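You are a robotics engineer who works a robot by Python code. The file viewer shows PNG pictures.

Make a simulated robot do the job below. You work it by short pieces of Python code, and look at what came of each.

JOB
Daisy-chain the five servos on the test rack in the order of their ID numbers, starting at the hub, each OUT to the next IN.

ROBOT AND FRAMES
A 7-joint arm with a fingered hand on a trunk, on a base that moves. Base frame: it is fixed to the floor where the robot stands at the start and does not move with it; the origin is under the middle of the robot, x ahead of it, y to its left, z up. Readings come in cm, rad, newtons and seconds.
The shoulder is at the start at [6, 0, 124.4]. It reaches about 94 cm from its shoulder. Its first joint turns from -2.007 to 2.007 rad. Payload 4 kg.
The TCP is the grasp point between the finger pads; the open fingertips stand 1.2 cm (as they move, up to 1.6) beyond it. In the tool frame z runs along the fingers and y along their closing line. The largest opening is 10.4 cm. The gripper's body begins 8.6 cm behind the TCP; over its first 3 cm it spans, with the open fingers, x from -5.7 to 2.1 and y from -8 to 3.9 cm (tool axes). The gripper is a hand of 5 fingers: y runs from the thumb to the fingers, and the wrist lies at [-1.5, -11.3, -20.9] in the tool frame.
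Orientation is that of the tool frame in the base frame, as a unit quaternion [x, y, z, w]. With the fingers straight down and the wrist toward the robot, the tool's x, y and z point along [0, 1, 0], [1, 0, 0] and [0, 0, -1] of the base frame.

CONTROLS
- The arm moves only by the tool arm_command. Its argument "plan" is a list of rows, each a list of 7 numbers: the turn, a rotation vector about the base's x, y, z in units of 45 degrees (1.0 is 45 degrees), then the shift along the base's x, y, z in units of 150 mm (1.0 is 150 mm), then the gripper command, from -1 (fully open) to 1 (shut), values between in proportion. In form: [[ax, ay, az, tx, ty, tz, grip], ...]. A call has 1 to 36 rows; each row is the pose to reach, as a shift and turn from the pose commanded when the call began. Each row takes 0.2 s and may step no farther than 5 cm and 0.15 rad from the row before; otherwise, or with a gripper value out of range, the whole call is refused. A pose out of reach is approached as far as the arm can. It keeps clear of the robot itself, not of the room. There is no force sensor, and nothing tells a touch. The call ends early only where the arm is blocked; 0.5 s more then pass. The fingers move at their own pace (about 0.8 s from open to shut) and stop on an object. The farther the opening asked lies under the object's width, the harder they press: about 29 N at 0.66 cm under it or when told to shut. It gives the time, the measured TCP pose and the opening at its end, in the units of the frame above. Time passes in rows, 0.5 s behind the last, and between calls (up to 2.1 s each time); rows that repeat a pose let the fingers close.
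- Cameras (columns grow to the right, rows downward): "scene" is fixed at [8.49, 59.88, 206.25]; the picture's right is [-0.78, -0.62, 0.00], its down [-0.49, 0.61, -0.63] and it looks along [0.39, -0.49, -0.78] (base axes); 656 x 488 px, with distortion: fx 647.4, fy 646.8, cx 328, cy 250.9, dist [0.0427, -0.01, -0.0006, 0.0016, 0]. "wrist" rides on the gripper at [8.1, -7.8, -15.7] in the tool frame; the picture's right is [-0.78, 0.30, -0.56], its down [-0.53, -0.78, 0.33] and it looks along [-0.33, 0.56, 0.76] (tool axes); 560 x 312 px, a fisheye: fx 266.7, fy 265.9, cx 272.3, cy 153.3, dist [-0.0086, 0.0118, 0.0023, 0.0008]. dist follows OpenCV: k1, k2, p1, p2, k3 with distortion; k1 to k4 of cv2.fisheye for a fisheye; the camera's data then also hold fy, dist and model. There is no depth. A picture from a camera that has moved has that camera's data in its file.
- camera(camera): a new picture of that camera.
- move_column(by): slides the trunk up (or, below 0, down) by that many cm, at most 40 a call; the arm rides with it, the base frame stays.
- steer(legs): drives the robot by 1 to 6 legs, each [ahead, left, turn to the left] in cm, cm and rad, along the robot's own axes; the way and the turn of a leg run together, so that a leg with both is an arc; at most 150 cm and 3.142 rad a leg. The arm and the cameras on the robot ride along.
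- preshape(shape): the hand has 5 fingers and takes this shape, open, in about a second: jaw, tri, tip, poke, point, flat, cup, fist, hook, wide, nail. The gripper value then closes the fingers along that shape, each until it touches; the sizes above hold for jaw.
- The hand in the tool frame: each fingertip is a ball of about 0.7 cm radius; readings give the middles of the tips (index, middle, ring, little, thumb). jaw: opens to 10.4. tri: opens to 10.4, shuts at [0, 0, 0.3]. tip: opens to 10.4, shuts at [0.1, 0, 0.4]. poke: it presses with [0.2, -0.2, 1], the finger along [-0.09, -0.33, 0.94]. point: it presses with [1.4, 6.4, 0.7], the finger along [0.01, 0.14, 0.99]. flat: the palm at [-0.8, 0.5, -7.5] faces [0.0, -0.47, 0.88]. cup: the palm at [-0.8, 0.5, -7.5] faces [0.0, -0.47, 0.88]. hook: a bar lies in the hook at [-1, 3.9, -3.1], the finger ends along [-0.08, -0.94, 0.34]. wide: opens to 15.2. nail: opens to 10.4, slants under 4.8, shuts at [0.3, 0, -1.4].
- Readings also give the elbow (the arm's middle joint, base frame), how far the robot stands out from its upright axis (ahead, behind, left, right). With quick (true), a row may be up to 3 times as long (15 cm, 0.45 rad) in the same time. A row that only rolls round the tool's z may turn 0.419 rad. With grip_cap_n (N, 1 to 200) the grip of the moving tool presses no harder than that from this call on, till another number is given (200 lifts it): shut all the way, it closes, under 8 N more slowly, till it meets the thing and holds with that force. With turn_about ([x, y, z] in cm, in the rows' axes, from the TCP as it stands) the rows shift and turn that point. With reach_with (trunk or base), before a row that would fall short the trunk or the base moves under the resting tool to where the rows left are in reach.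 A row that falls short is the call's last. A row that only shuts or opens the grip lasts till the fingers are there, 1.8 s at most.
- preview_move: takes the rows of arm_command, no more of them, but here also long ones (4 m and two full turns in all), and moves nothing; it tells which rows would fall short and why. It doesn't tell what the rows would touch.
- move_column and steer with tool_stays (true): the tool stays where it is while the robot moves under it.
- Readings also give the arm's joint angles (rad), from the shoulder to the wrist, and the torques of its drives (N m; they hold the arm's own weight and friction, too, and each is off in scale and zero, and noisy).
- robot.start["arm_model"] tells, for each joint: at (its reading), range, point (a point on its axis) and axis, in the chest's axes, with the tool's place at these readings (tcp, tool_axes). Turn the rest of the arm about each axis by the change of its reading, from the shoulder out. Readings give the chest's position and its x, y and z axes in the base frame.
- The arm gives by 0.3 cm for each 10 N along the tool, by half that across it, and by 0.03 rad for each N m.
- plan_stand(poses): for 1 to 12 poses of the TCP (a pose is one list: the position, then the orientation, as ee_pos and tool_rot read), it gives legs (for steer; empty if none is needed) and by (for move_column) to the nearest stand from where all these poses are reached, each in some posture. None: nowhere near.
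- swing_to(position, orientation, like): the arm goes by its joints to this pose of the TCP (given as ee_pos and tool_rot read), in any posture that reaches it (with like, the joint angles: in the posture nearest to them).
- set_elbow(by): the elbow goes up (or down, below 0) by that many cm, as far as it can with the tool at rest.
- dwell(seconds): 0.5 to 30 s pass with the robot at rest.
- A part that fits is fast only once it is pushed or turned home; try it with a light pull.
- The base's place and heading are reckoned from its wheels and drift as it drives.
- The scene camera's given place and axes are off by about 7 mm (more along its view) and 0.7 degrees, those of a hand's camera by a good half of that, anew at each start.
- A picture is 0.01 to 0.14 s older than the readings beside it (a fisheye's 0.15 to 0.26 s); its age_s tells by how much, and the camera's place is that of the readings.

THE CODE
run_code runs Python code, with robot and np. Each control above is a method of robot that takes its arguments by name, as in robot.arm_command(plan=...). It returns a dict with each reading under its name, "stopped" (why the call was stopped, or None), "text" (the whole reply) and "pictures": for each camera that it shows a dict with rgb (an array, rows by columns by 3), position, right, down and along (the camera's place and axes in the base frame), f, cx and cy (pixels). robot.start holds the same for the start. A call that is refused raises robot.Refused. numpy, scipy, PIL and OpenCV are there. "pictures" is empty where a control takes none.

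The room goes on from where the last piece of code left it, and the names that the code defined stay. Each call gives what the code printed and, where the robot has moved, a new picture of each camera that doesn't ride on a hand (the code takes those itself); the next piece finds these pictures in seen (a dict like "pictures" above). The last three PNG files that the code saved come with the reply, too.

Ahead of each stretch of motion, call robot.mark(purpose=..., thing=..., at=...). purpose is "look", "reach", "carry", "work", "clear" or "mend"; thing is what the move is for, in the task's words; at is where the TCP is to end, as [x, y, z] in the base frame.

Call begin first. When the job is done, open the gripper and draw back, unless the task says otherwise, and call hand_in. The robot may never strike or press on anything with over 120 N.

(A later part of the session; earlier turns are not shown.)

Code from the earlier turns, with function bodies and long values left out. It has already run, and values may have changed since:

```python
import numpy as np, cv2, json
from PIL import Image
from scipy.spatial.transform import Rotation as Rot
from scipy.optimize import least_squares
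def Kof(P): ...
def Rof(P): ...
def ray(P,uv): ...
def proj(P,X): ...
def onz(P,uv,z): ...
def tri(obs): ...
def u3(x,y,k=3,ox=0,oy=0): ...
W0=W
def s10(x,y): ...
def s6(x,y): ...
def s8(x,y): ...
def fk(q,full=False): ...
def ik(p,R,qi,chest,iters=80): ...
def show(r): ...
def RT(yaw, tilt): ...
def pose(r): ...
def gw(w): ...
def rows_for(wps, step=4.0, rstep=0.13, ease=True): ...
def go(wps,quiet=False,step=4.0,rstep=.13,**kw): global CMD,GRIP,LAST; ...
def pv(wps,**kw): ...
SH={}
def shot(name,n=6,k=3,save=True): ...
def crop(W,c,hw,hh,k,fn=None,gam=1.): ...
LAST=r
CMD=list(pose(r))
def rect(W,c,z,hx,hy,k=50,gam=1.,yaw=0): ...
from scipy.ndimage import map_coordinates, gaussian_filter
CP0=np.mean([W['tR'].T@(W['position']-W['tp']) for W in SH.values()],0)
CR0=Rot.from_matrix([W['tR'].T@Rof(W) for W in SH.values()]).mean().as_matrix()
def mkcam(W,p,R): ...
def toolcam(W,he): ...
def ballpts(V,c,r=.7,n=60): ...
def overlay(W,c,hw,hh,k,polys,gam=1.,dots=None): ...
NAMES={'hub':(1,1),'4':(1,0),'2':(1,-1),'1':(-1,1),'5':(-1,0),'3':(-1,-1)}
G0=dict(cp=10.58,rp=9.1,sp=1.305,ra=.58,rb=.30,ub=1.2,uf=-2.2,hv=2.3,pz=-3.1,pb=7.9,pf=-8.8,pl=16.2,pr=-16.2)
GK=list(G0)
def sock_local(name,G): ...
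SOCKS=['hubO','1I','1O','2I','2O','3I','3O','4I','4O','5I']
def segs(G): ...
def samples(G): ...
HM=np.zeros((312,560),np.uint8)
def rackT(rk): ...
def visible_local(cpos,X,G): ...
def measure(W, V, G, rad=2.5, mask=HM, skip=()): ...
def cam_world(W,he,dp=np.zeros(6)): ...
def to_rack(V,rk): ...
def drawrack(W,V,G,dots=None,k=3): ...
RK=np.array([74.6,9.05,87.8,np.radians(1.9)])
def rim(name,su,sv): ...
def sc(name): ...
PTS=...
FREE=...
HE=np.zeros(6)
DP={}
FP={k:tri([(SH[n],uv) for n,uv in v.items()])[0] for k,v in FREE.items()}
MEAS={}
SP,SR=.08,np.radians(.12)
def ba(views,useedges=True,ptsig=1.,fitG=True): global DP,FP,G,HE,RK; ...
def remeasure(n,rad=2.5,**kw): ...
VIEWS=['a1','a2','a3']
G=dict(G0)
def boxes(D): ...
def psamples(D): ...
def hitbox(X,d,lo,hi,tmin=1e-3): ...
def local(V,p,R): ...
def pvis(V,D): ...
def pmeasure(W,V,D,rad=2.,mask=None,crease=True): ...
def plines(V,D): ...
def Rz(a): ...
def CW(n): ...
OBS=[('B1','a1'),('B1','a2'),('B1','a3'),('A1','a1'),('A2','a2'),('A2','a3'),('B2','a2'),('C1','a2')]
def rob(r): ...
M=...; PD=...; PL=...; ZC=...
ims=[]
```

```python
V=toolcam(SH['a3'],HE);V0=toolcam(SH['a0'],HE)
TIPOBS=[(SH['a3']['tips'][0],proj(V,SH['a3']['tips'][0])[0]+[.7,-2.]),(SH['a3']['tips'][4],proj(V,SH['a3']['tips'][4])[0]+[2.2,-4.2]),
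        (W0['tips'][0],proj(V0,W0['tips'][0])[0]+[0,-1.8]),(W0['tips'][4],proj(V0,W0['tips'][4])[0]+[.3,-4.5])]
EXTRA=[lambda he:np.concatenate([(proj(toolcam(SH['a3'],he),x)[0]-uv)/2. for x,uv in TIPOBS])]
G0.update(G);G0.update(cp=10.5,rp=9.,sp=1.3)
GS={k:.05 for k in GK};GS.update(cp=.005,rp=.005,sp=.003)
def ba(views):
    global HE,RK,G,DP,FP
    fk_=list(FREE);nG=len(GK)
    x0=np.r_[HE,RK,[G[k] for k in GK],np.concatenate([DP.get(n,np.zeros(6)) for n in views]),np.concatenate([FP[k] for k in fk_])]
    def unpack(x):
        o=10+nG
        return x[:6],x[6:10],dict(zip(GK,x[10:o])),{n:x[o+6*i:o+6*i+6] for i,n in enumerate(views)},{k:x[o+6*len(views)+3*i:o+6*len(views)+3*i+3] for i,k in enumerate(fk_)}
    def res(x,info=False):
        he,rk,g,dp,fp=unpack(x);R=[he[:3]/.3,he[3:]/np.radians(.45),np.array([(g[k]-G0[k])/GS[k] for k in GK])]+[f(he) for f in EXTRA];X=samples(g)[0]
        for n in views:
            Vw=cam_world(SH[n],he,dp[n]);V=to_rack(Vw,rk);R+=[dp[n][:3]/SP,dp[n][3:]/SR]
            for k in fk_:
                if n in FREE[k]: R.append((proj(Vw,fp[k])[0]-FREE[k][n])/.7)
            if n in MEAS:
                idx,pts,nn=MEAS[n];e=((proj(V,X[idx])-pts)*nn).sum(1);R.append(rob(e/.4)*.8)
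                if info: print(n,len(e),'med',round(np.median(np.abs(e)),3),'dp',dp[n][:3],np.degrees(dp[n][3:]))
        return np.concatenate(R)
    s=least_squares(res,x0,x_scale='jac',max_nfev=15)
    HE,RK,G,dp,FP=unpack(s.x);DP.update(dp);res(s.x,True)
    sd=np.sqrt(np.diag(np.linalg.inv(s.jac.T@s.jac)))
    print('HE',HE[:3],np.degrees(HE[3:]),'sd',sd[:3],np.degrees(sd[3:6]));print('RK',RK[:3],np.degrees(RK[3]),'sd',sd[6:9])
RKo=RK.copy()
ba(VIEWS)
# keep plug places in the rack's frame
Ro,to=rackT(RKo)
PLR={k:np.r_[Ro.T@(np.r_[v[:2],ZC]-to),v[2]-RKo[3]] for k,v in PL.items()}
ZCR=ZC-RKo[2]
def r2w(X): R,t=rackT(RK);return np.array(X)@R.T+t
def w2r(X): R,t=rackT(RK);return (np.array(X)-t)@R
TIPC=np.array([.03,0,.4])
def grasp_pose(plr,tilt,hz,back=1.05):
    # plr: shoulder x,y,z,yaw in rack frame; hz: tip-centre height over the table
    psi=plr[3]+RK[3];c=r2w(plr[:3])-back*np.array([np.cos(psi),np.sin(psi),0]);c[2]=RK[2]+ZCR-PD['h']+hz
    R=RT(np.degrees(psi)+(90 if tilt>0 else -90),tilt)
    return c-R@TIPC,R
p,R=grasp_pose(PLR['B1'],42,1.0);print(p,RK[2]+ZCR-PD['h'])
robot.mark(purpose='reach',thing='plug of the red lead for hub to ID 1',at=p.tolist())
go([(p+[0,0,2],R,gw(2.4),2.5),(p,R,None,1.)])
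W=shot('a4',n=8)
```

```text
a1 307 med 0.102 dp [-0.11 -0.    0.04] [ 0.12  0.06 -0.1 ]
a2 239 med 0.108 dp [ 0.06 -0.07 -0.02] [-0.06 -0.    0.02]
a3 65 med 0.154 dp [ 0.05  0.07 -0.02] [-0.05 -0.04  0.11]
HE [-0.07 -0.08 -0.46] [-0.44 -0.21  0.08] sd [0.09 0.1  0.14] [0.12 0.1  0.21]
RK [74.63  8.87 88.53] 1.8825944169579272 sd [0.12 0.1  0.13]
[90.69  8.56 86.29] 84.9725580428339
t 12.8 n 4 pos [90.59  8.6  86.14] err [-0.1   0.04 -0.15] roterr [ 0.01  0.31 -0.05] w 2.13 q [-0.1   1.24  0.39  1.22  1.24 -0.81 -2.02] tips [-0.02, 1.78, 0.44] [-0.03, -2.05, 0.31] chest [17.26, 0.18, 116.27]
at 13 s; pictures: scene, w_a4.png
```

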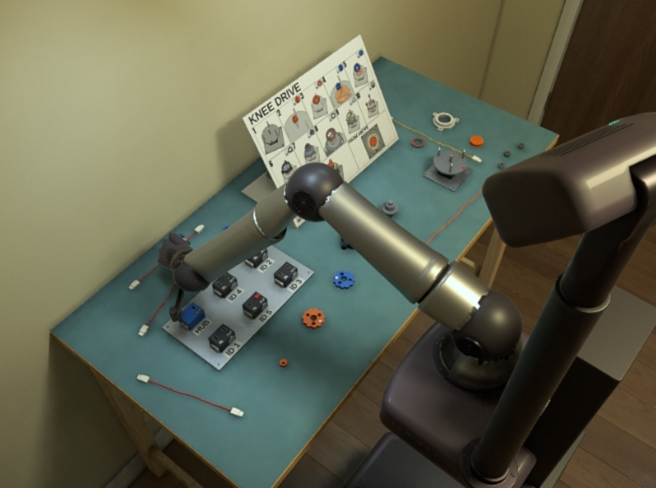

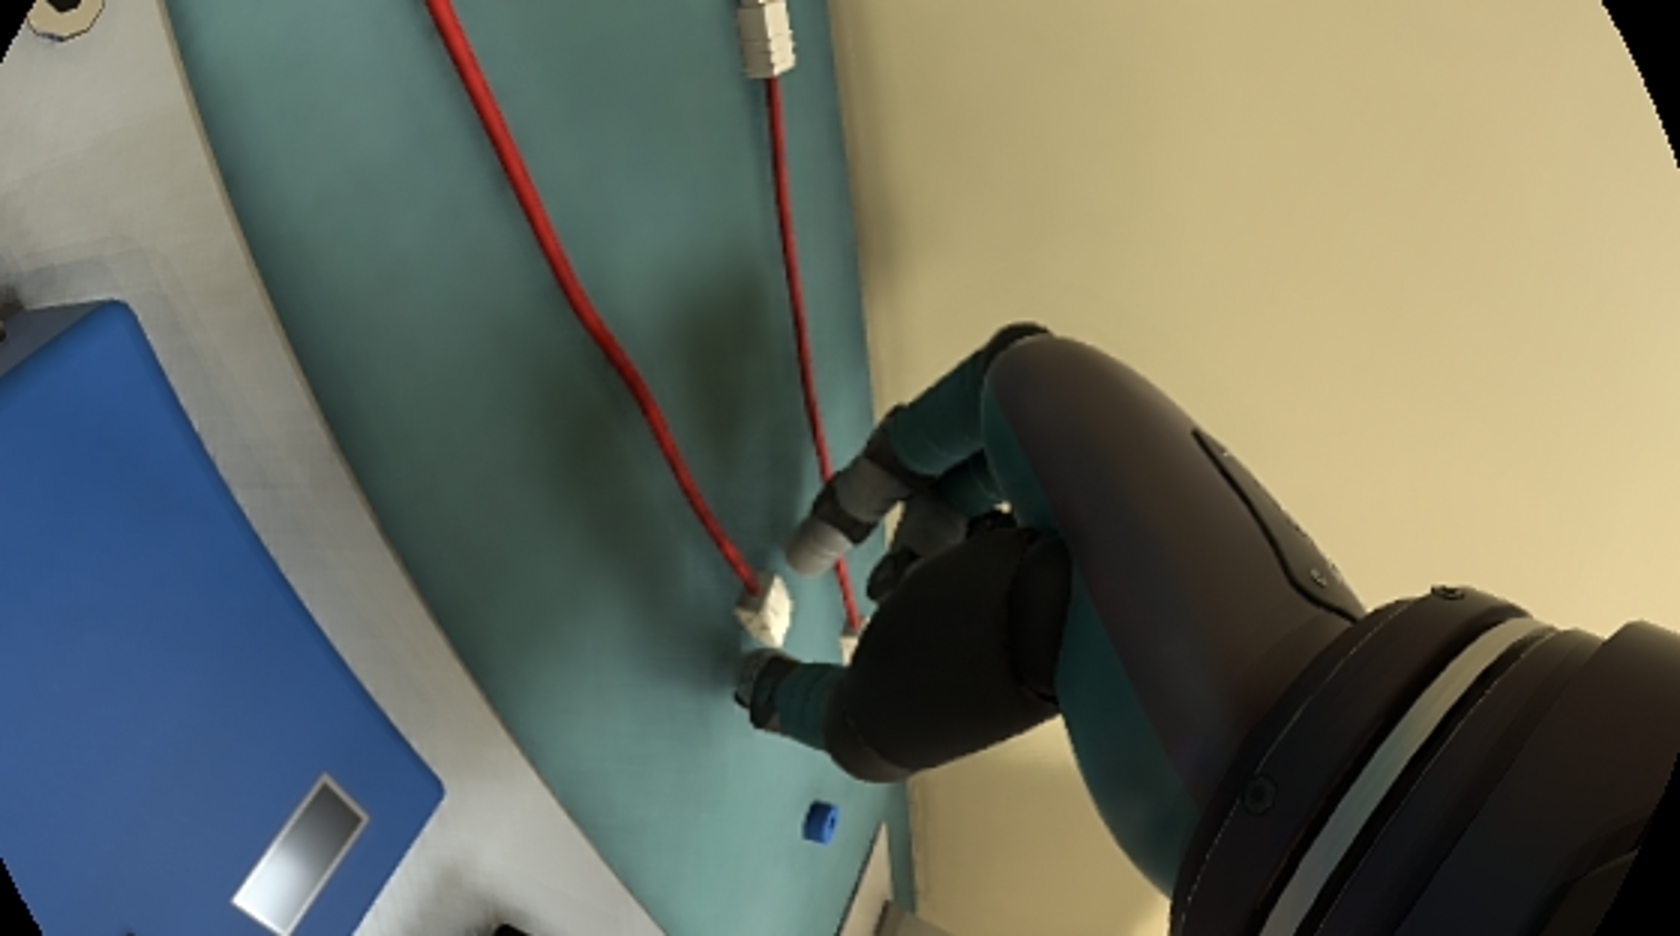

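```python
print(LAST['text'])
def pnp(n,plugs=(),rads=(6,2.5,1.5),mask=HM,skip=(),pts=(),show=True,sp=SP*2,sr=SR*1.5):
    W=SH[n];dp=DP.get(n,np.zeros(6));X=samples(G)[0];XP=list(psamples(PD))[0]
    def VV(dp): return to_rack(cam_world(W,HE,dp),RK)
    if len(pts):
        dp=least_squares(lambda d:np.concatenate([d[:3]/sp,d[3:]/sr]+[(proj(VV(d),x)[0]-uv)/.7 for x,uv in pts]),dp).x
    for rad in rads:
        V=VV(dp);m=measure(W,V,G,rad,mask,skip)
        mp=[pmeasure(W,local(V,PLR[k][:3],Rz(PLR[k][3])),PD,min(rad,2.5)) for k in plugs]
        def res(d):
            V=VV(d);R=[d[:3]/sp,d[3:]/sr]
            if len(m[0]): R.append(rob(((proj(V,X[m[0]])-m[1])*m[2]).sum(1)/.4)*.8)
            for k,q in zip(plugs,mp):
                if len(q[0]): R.append(rob(((proj(local(V,PLR[k][:3],Rz(PLR[k][3])),XP[q[0]])-q[1])*q[2]).sum(1)/.4)*.6)
            return np.concatenate(R)
        s=least_squares(res,dp,x_scale='jac');dp=s.x
    DP[n]=dp;MEAS[n]=m
    Rt=Rot.from_rotvec(dp[3:]).as_matrix()@W['tR'];W['vp'],W['vR']=W['tp']+dp[:3],Rt
    print(n,'edges',len(m[0]),'med',round(np.median(np.abs(s.fun[6:]))*.5,2) if len(s.fun)>6 else None,'dp',dp[:3],np.degrees(dp[3:]),'TCP',W['vp'],'minus cmd',W['vp']-W['cmd'][0],np.degrees(Rot.from_matrix(Rt@W['cmd'][1].T).as_rotvec()))
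    if show:
        V=VV(dp);im=drawrack(W,V,G,np.vstack([m[1]]+[q[1] for q in mp]));Image.fromarray(im).save('d.png')
pnp('a4',['B1','A2'],rads=(2.5,1.5),pts=[(rim('hubO',1,1)(G),u3(326,773)),(rim('hubO',1,-1)(G),u3(367,818)),(rim('hubO',-1,1)(G),u3(234,901))])
W=SH['a4']
def tips_in_plug(W,plr):
    t=w2r(W['vp']+W['tips'][[0,4]]@W['vR'].T);return (t-plr[:3])@Rz(plr[3])+[0,0,PD['h']]
print('tips (along nose, across, height over table)',tips_in_plug(W,PLR['B1']))
V=local(to_rack(CW('a4'),RK),PLR['B1'][:3],Rz(PLR['B1'][3]));Vt=toolcam(W,HE)
Image.fromarray(overlay(W,(262,205),40,42,14,plines(V,PD)+[ballpts(Vt,W['tips'][i]) for i in(0,4)],gam=.6)).save('c1.png')
```

```text
clock: 12.8
ee_pos: [90.59, 8.6, 86.14]
tool_rot: [0.561, 0.746, -0.217, 0.284]
gripper_width: 2.13
shape: tip
fingertips: [[-0.02, 1.78, 0.44], [-1.0, -0.4, -4.7], [-2.5, -0.71, -5.56], [-3.7, -0.81, -6.15], [-0.03, -2.05, 0.31]]
joint angles: [-0.096, 1.241, 0.394, 1.216, 1.241, -0.808, -2.016]
joint torques: [-0.74, -23.5, 0.59, -6.21, -0.78, -0.52, 0.05]
elbow: [56.11, 3.2, 127.52]
joints allow a turn about the tool's z of: [1.396, -0.524]
trunk travel left (down, up): [-74.4, 24.6]
robot x, y, heading: [16.89, -0.25, 0.007]
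stands out: [77.5, 27.6, 27.6, 27.6]
chest position: [17.26, 0.18, 116.27]
chest axes: [[1.0, -0.0006, -0.0022], [0.0006, 1.0, -0.0011], [0.0022, 0.0011, 1.0]]
a4 edges 37 med 0.15 dp [-0.01 -0.06  0.18] [-0.09  0.1  -0.06] TCP [90.58  8.54 86.32] minus cmd [-0.11 -0.02  0.03] [-0.08  0.41 -0.11]
tips (along nose, across, height over table) [[-0.99  1.66  1.02]
 [-1.08 -2.16  1.15]]
at 13 s; pictures: d.png, c1.png
```

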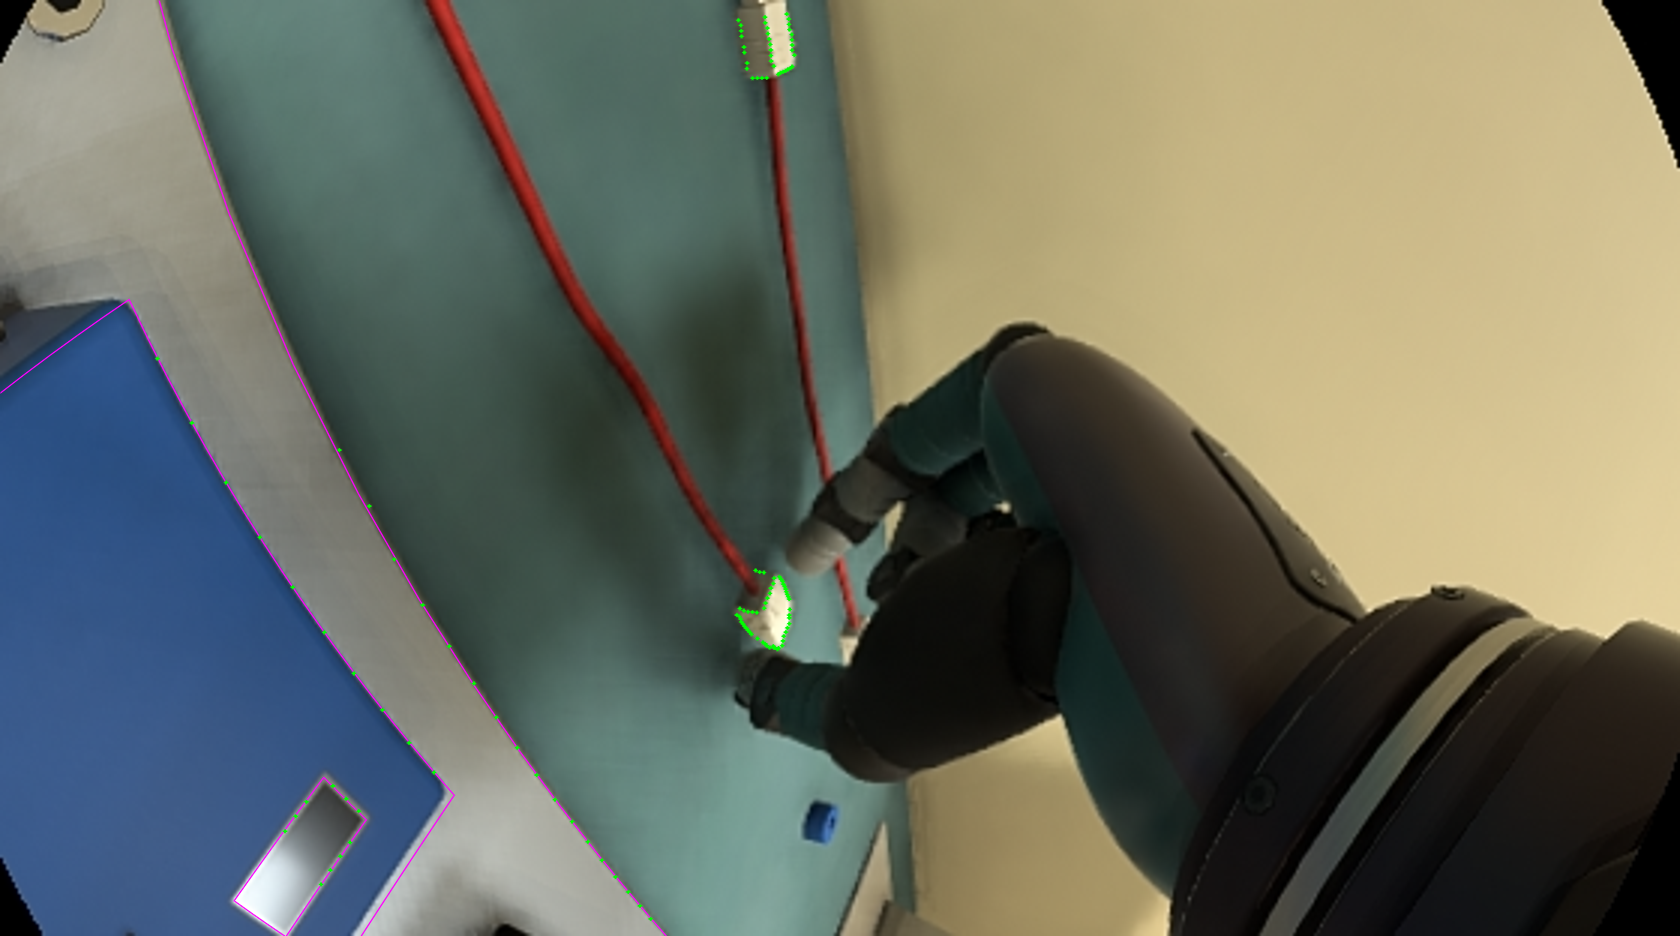

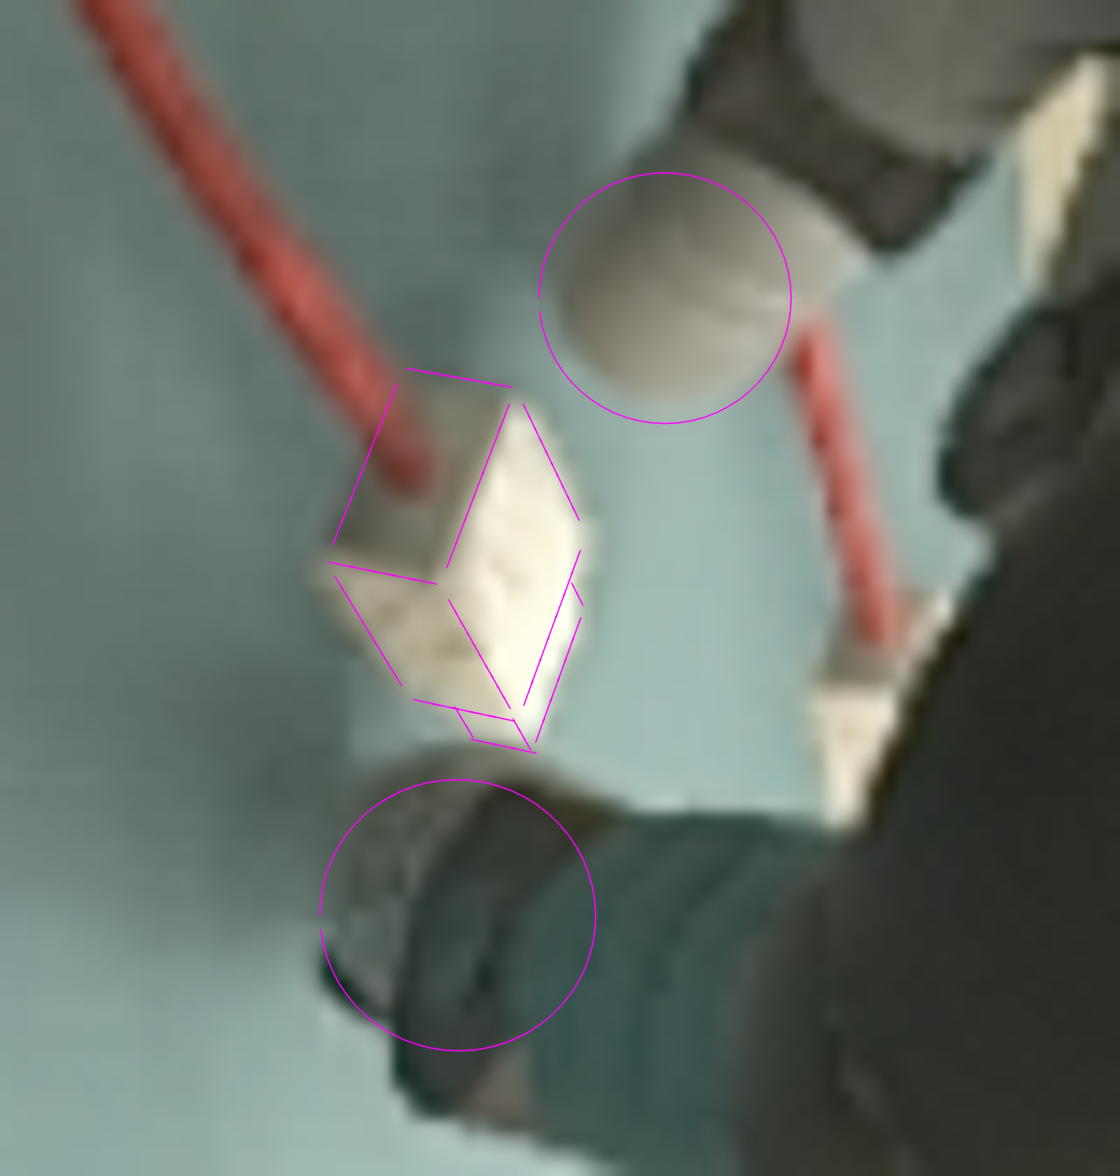

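```python
p=CMD[0]+[0,0,-.48]+.12*CMD[1][:,1]
robot.mark(purpose='reach',thing='plug of the red lead for hub to ID 1',at=p.tolist())
go([(p,None,gw(2.0),.3),(None,None,gw(1.4)),(None,None,1.)])
print(LAST['text'])
W=shot('a5',n=8,save=False)
pnp('a5',['A2'],rads=(2.5,1.5),show=False)
print('tips (along nose, across, height over table)',tips_in_plug(W,PLR['B1']))
V=local(to_rack(CW('a5'),RK),PLR['B1'][:3],Rz(PLR['B1'][3]));Vt=toolcam(W,HE)
Image.fromarray(overlay(W,(262,205),40,42,14,plines(V,PD)+[ballpts(Vt,W['tips'][i]) for i in(0,4)],gam=.6)).save('c1.png')
```

```text
t 14.6 n 4 pos [90.96  8.72 86.06] err [0.16 0.12 0.25] roterr [-0.13 -0.31 -0.01] w 0.68 q [-0.1   1.25  0.39  1.2   1.24 -0.81 -2.01] tips [0.21, 0.28, 0.03] [-0.46, -0.63, -0.01] chest [17.2, 0.19, 116.27]
clock: 14.6
ee_pos: [90.96, 8.72, 86.06]
tool_rot: [0.562, 0.745, -0.215, 0.289]
gripper_width: 0.68
shape: tip
fingertips: [[0.21, 0.28, 0.03], [-0.85, -0.41, -5.6], [-2.35, -0.74, -6.26], [-3.58, -0.75, -6.82], [-0.46, -0.63, -0.01]]
joint angles: [-0.101, 1.253, 0.391, 1.199, 1.236, -0.81, -2.014]
joint torques: [-0.19, -17.45, 0.18, -2.69, 0.73, -0.11, 0.1]
elbow: [56.1, 3.57, 127.2]
joints allow a turn about the tool's z of: [1.396, -0.524]
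trunk travel left (down, up): [-74.4, 24.6]
robot x, y, heading: [16.89, -0.24, 0.007]
stands out: [77.1, 27.6, 27.6, 27.6]
chest position: [17.2, 0.19, 116.27]
chest axes: [[1.0, -0.0005, -0.0017], [0.0005, 1.0, -0.0011], [0.0017, 0.0011, 1.0]]
a5 edges 32 med 0.09 dp [ 0.01 -0.03 -0.06] [-0.09  0.07 -0.04] TCP [90.97  8.69 86.  ] minus cmd [0.16 0.1  0.19] [-0.22 -0.24 -0.05]
tips (along nose, across, height over table) [[-1.48  0.58  0.87]
 [-1.01 -0.33  1.35]]
at 15 s; pictures: scene, c1.png
```

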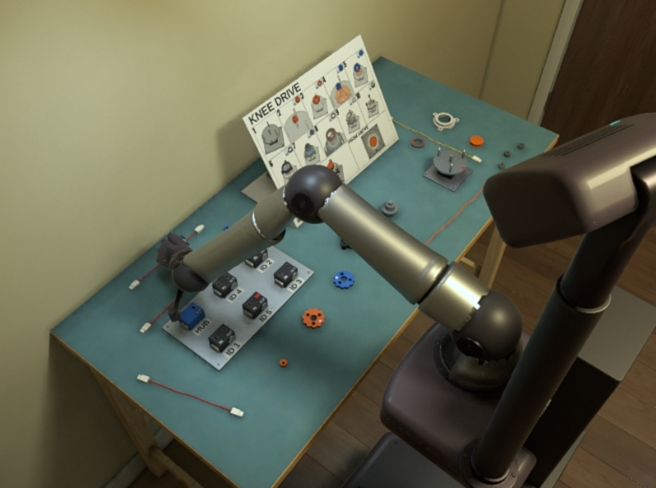

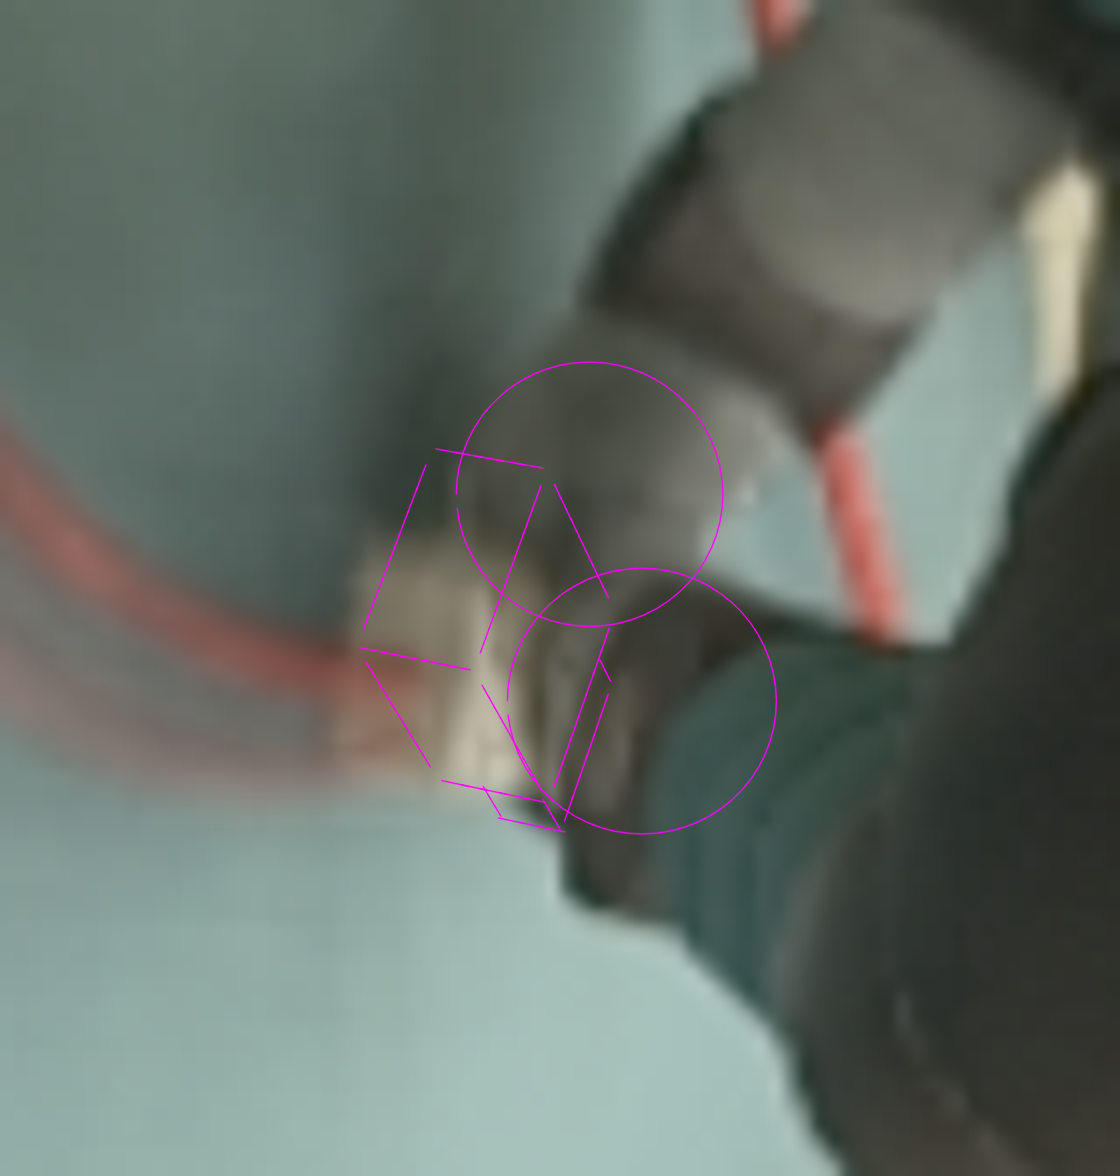

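```python
W=shot('a6',n=8)
crop(W,(255,210),45,42,14,'c1.png',gam=.6)
```

```text
c1.png origin 210 168 k 14
at 16 s; pictures: w_a6.png, c1.png
```

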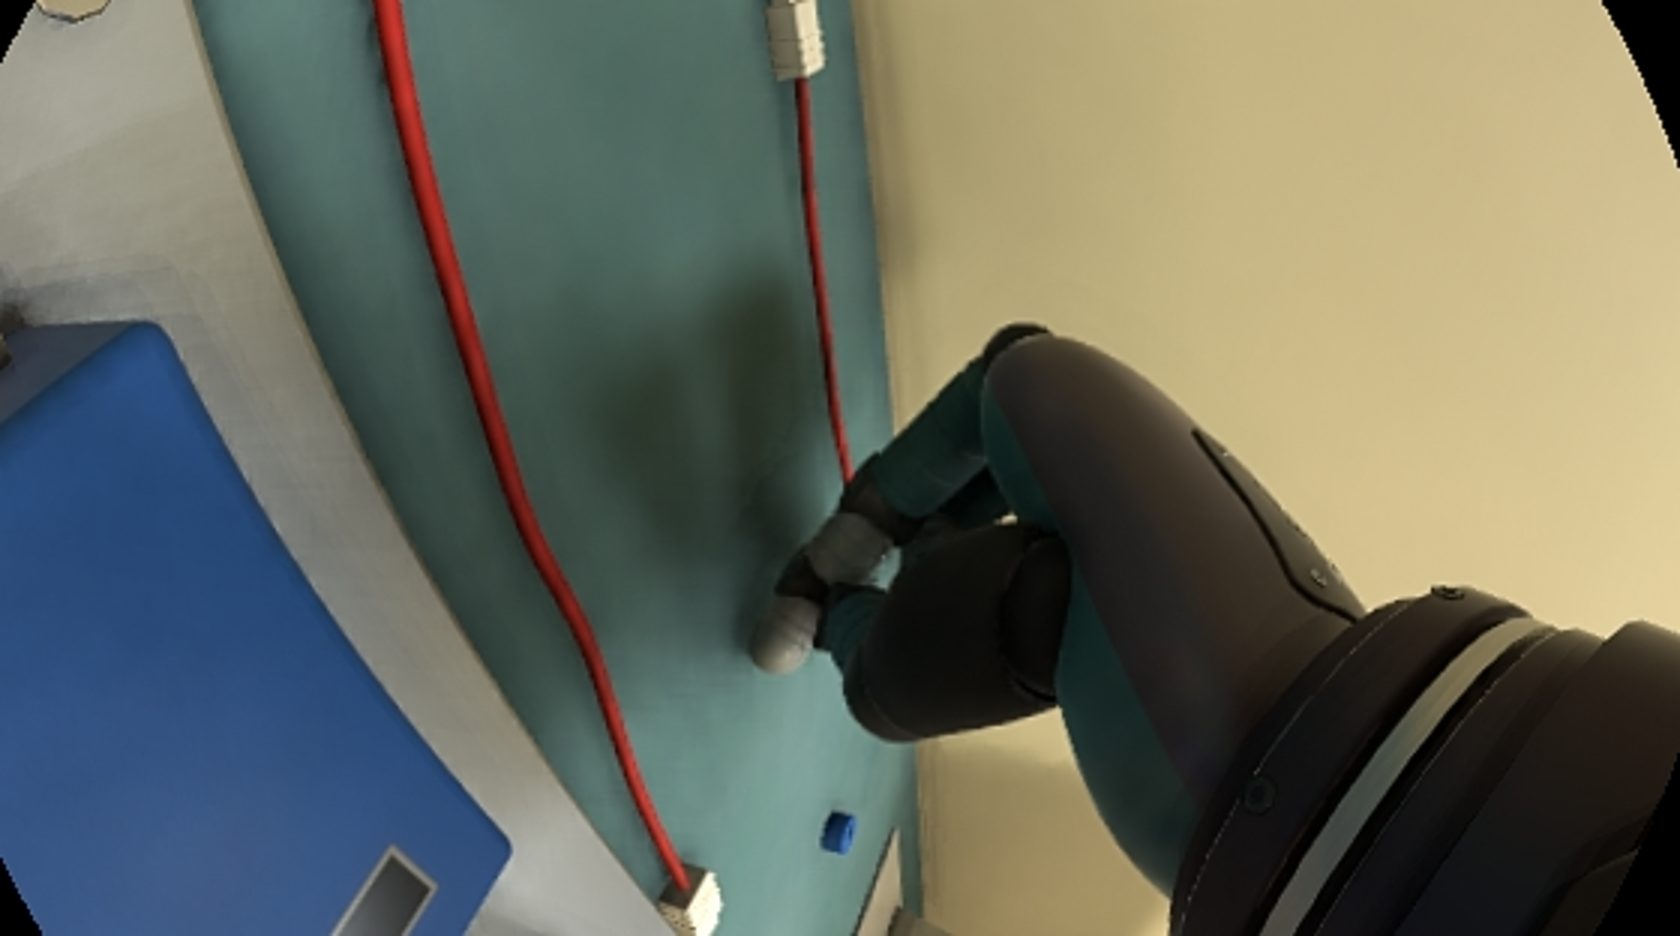

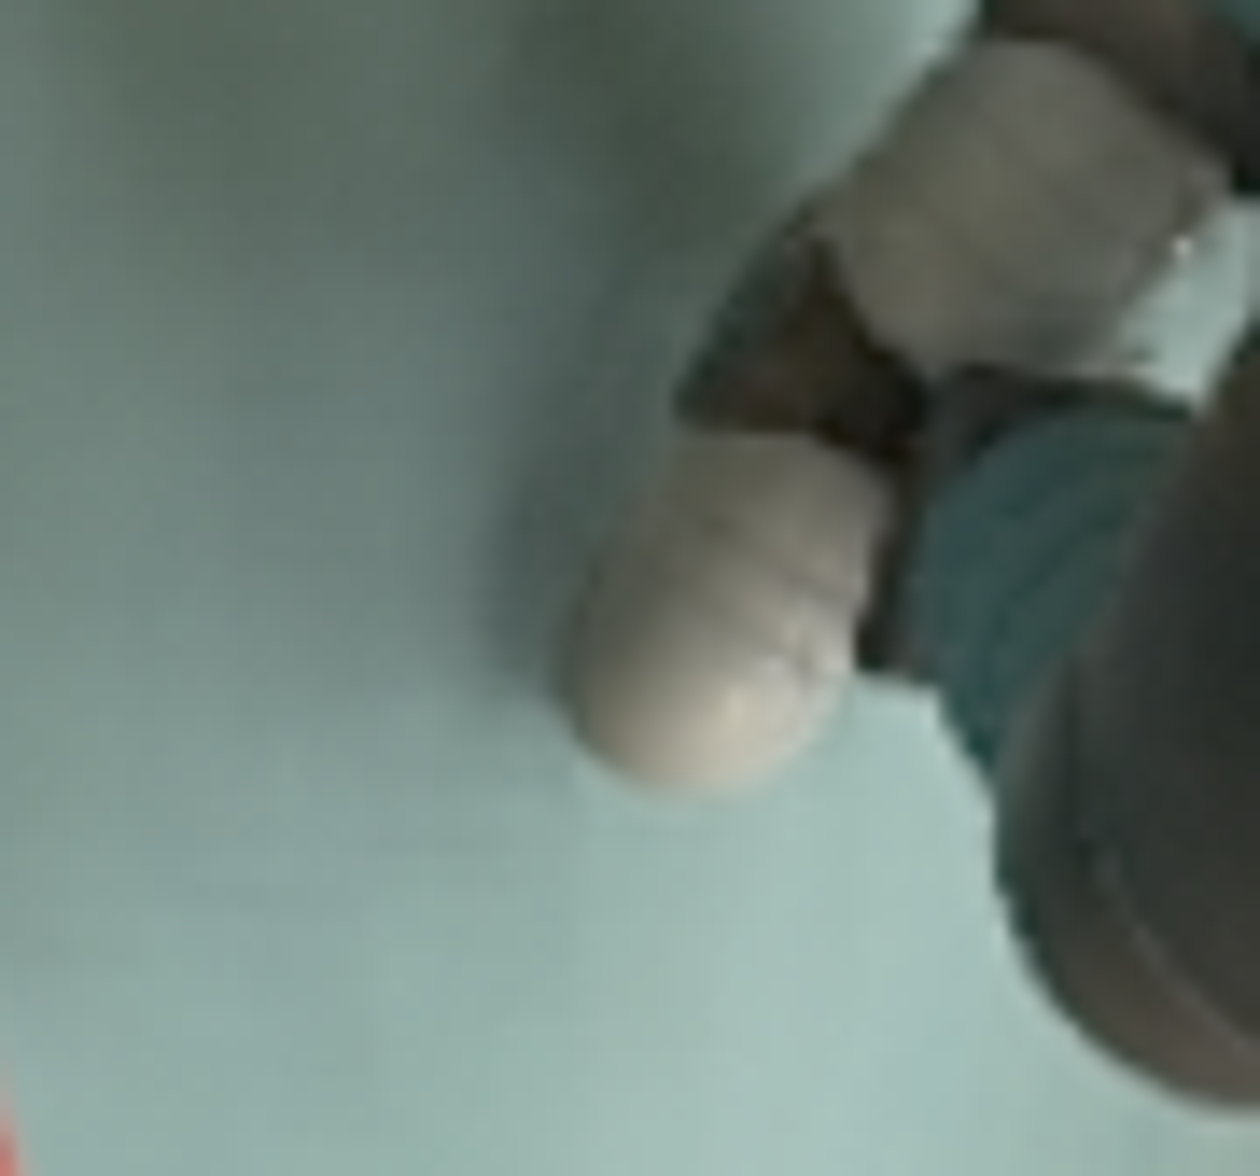

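```python
pnp('a6',['A2'],rads=(2.5,1.5),show=False)
zc=RK[2]+ZCR
X=onz(CW('a6'),[u3(683,885),u3(640,790),u3(570,600),u3(390,0)],zc);print(X,w2r(X))
S=robot.camera(camera='scene')['pictures']['scene']
Image.fromarray(S['rgb']).crop((120,210,300,350)).resize((1440,1120),Image.BICUBIC).save('s1.png')
p=CMD[0]+[0,0,4.5]
robot.mark(purpose='mend',thing='plug of the red lead for hub to ID 1',at=p.tolist())
go([(CMD[0]+[0,0,1.],None,gw(1.2)),(p,None,gw(2.4),2)],grip_cap_n=7)
print(LAST['text'])
W=shot('a7',n=8)
```

```text
a6 edges 0 med 0.14 dp [-0.   -0.06  0.02] [ 0. -0. -0.] TCP [90.96  8.66 86.08] minus cmd [0.16 0.06 0.27] [-0.13 -0.31 -0.02]
[[84.39  5.62 85.3 ]
 [84.66  9.59 85.3 ]
 [85.1  14.48 85.3 ]
 [85.31 23.28 85.3 ]] [[ 9.64 -3.57 -3.23]
 [10.04  0.38 -3.23]
 [10.65  5.26 -3.23]
 [11.14 14.05 -3.23]]
t 16.9 n 3 pos [90.9   8.6  89.92] err [ 0.1   0.   -0.39] roterr [ 0.09 -0.02 -0.02] w 2.26 q [-0.08  1.16  0.41  1.25  1.3  -0.81 -2.08] tips [0.01, 1.94, 0.37] [-0.02, -1.94, 0.35] chest [17.26, 0.18, 116.27]
clock: 16.9
ee_pos: [90.9, 8.6, 89.92]
tool_rot: [0.562, 0.746, -0.215, 0.286]
gripper_width: 2.26
shape: tip
fingertips: [[0.01, 1.94, 0.37], [-0.88, -0.43, -4.72], [-2.45, -0.69, -5.61], [-3.69, -0.78, -6.21], [-0.02, -1.94, 0.35]]
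joint angles: [-0.082, 1.162, 0.414, 1.248, 1.299, -0.815, -2.082]
joint torques: [-0.72, -24.82, 0.86, -6.28, -0.74, -0.67, -0.06]
elbow: [54.94, 2.37, 130.36]
joints allow a turn about the tool's z of: [1.571, -0.524]
trunk travel left (down, up): [-74.4, 24.6]
robot x, y, heading: [16.89, -0.25, 0.007]
stands out: [77.7, 27.6, 27.6, 27.6]
chest position: [17.26, 0.18, 116.27]
chest axes: [[1.0, -0.0006, -0.0022], [0.0006, 1.0, -0.0011], [0.0022, 0.0011, 1.0]]
at 17 s; pictures: scene, s1.png, w_a7.png
```

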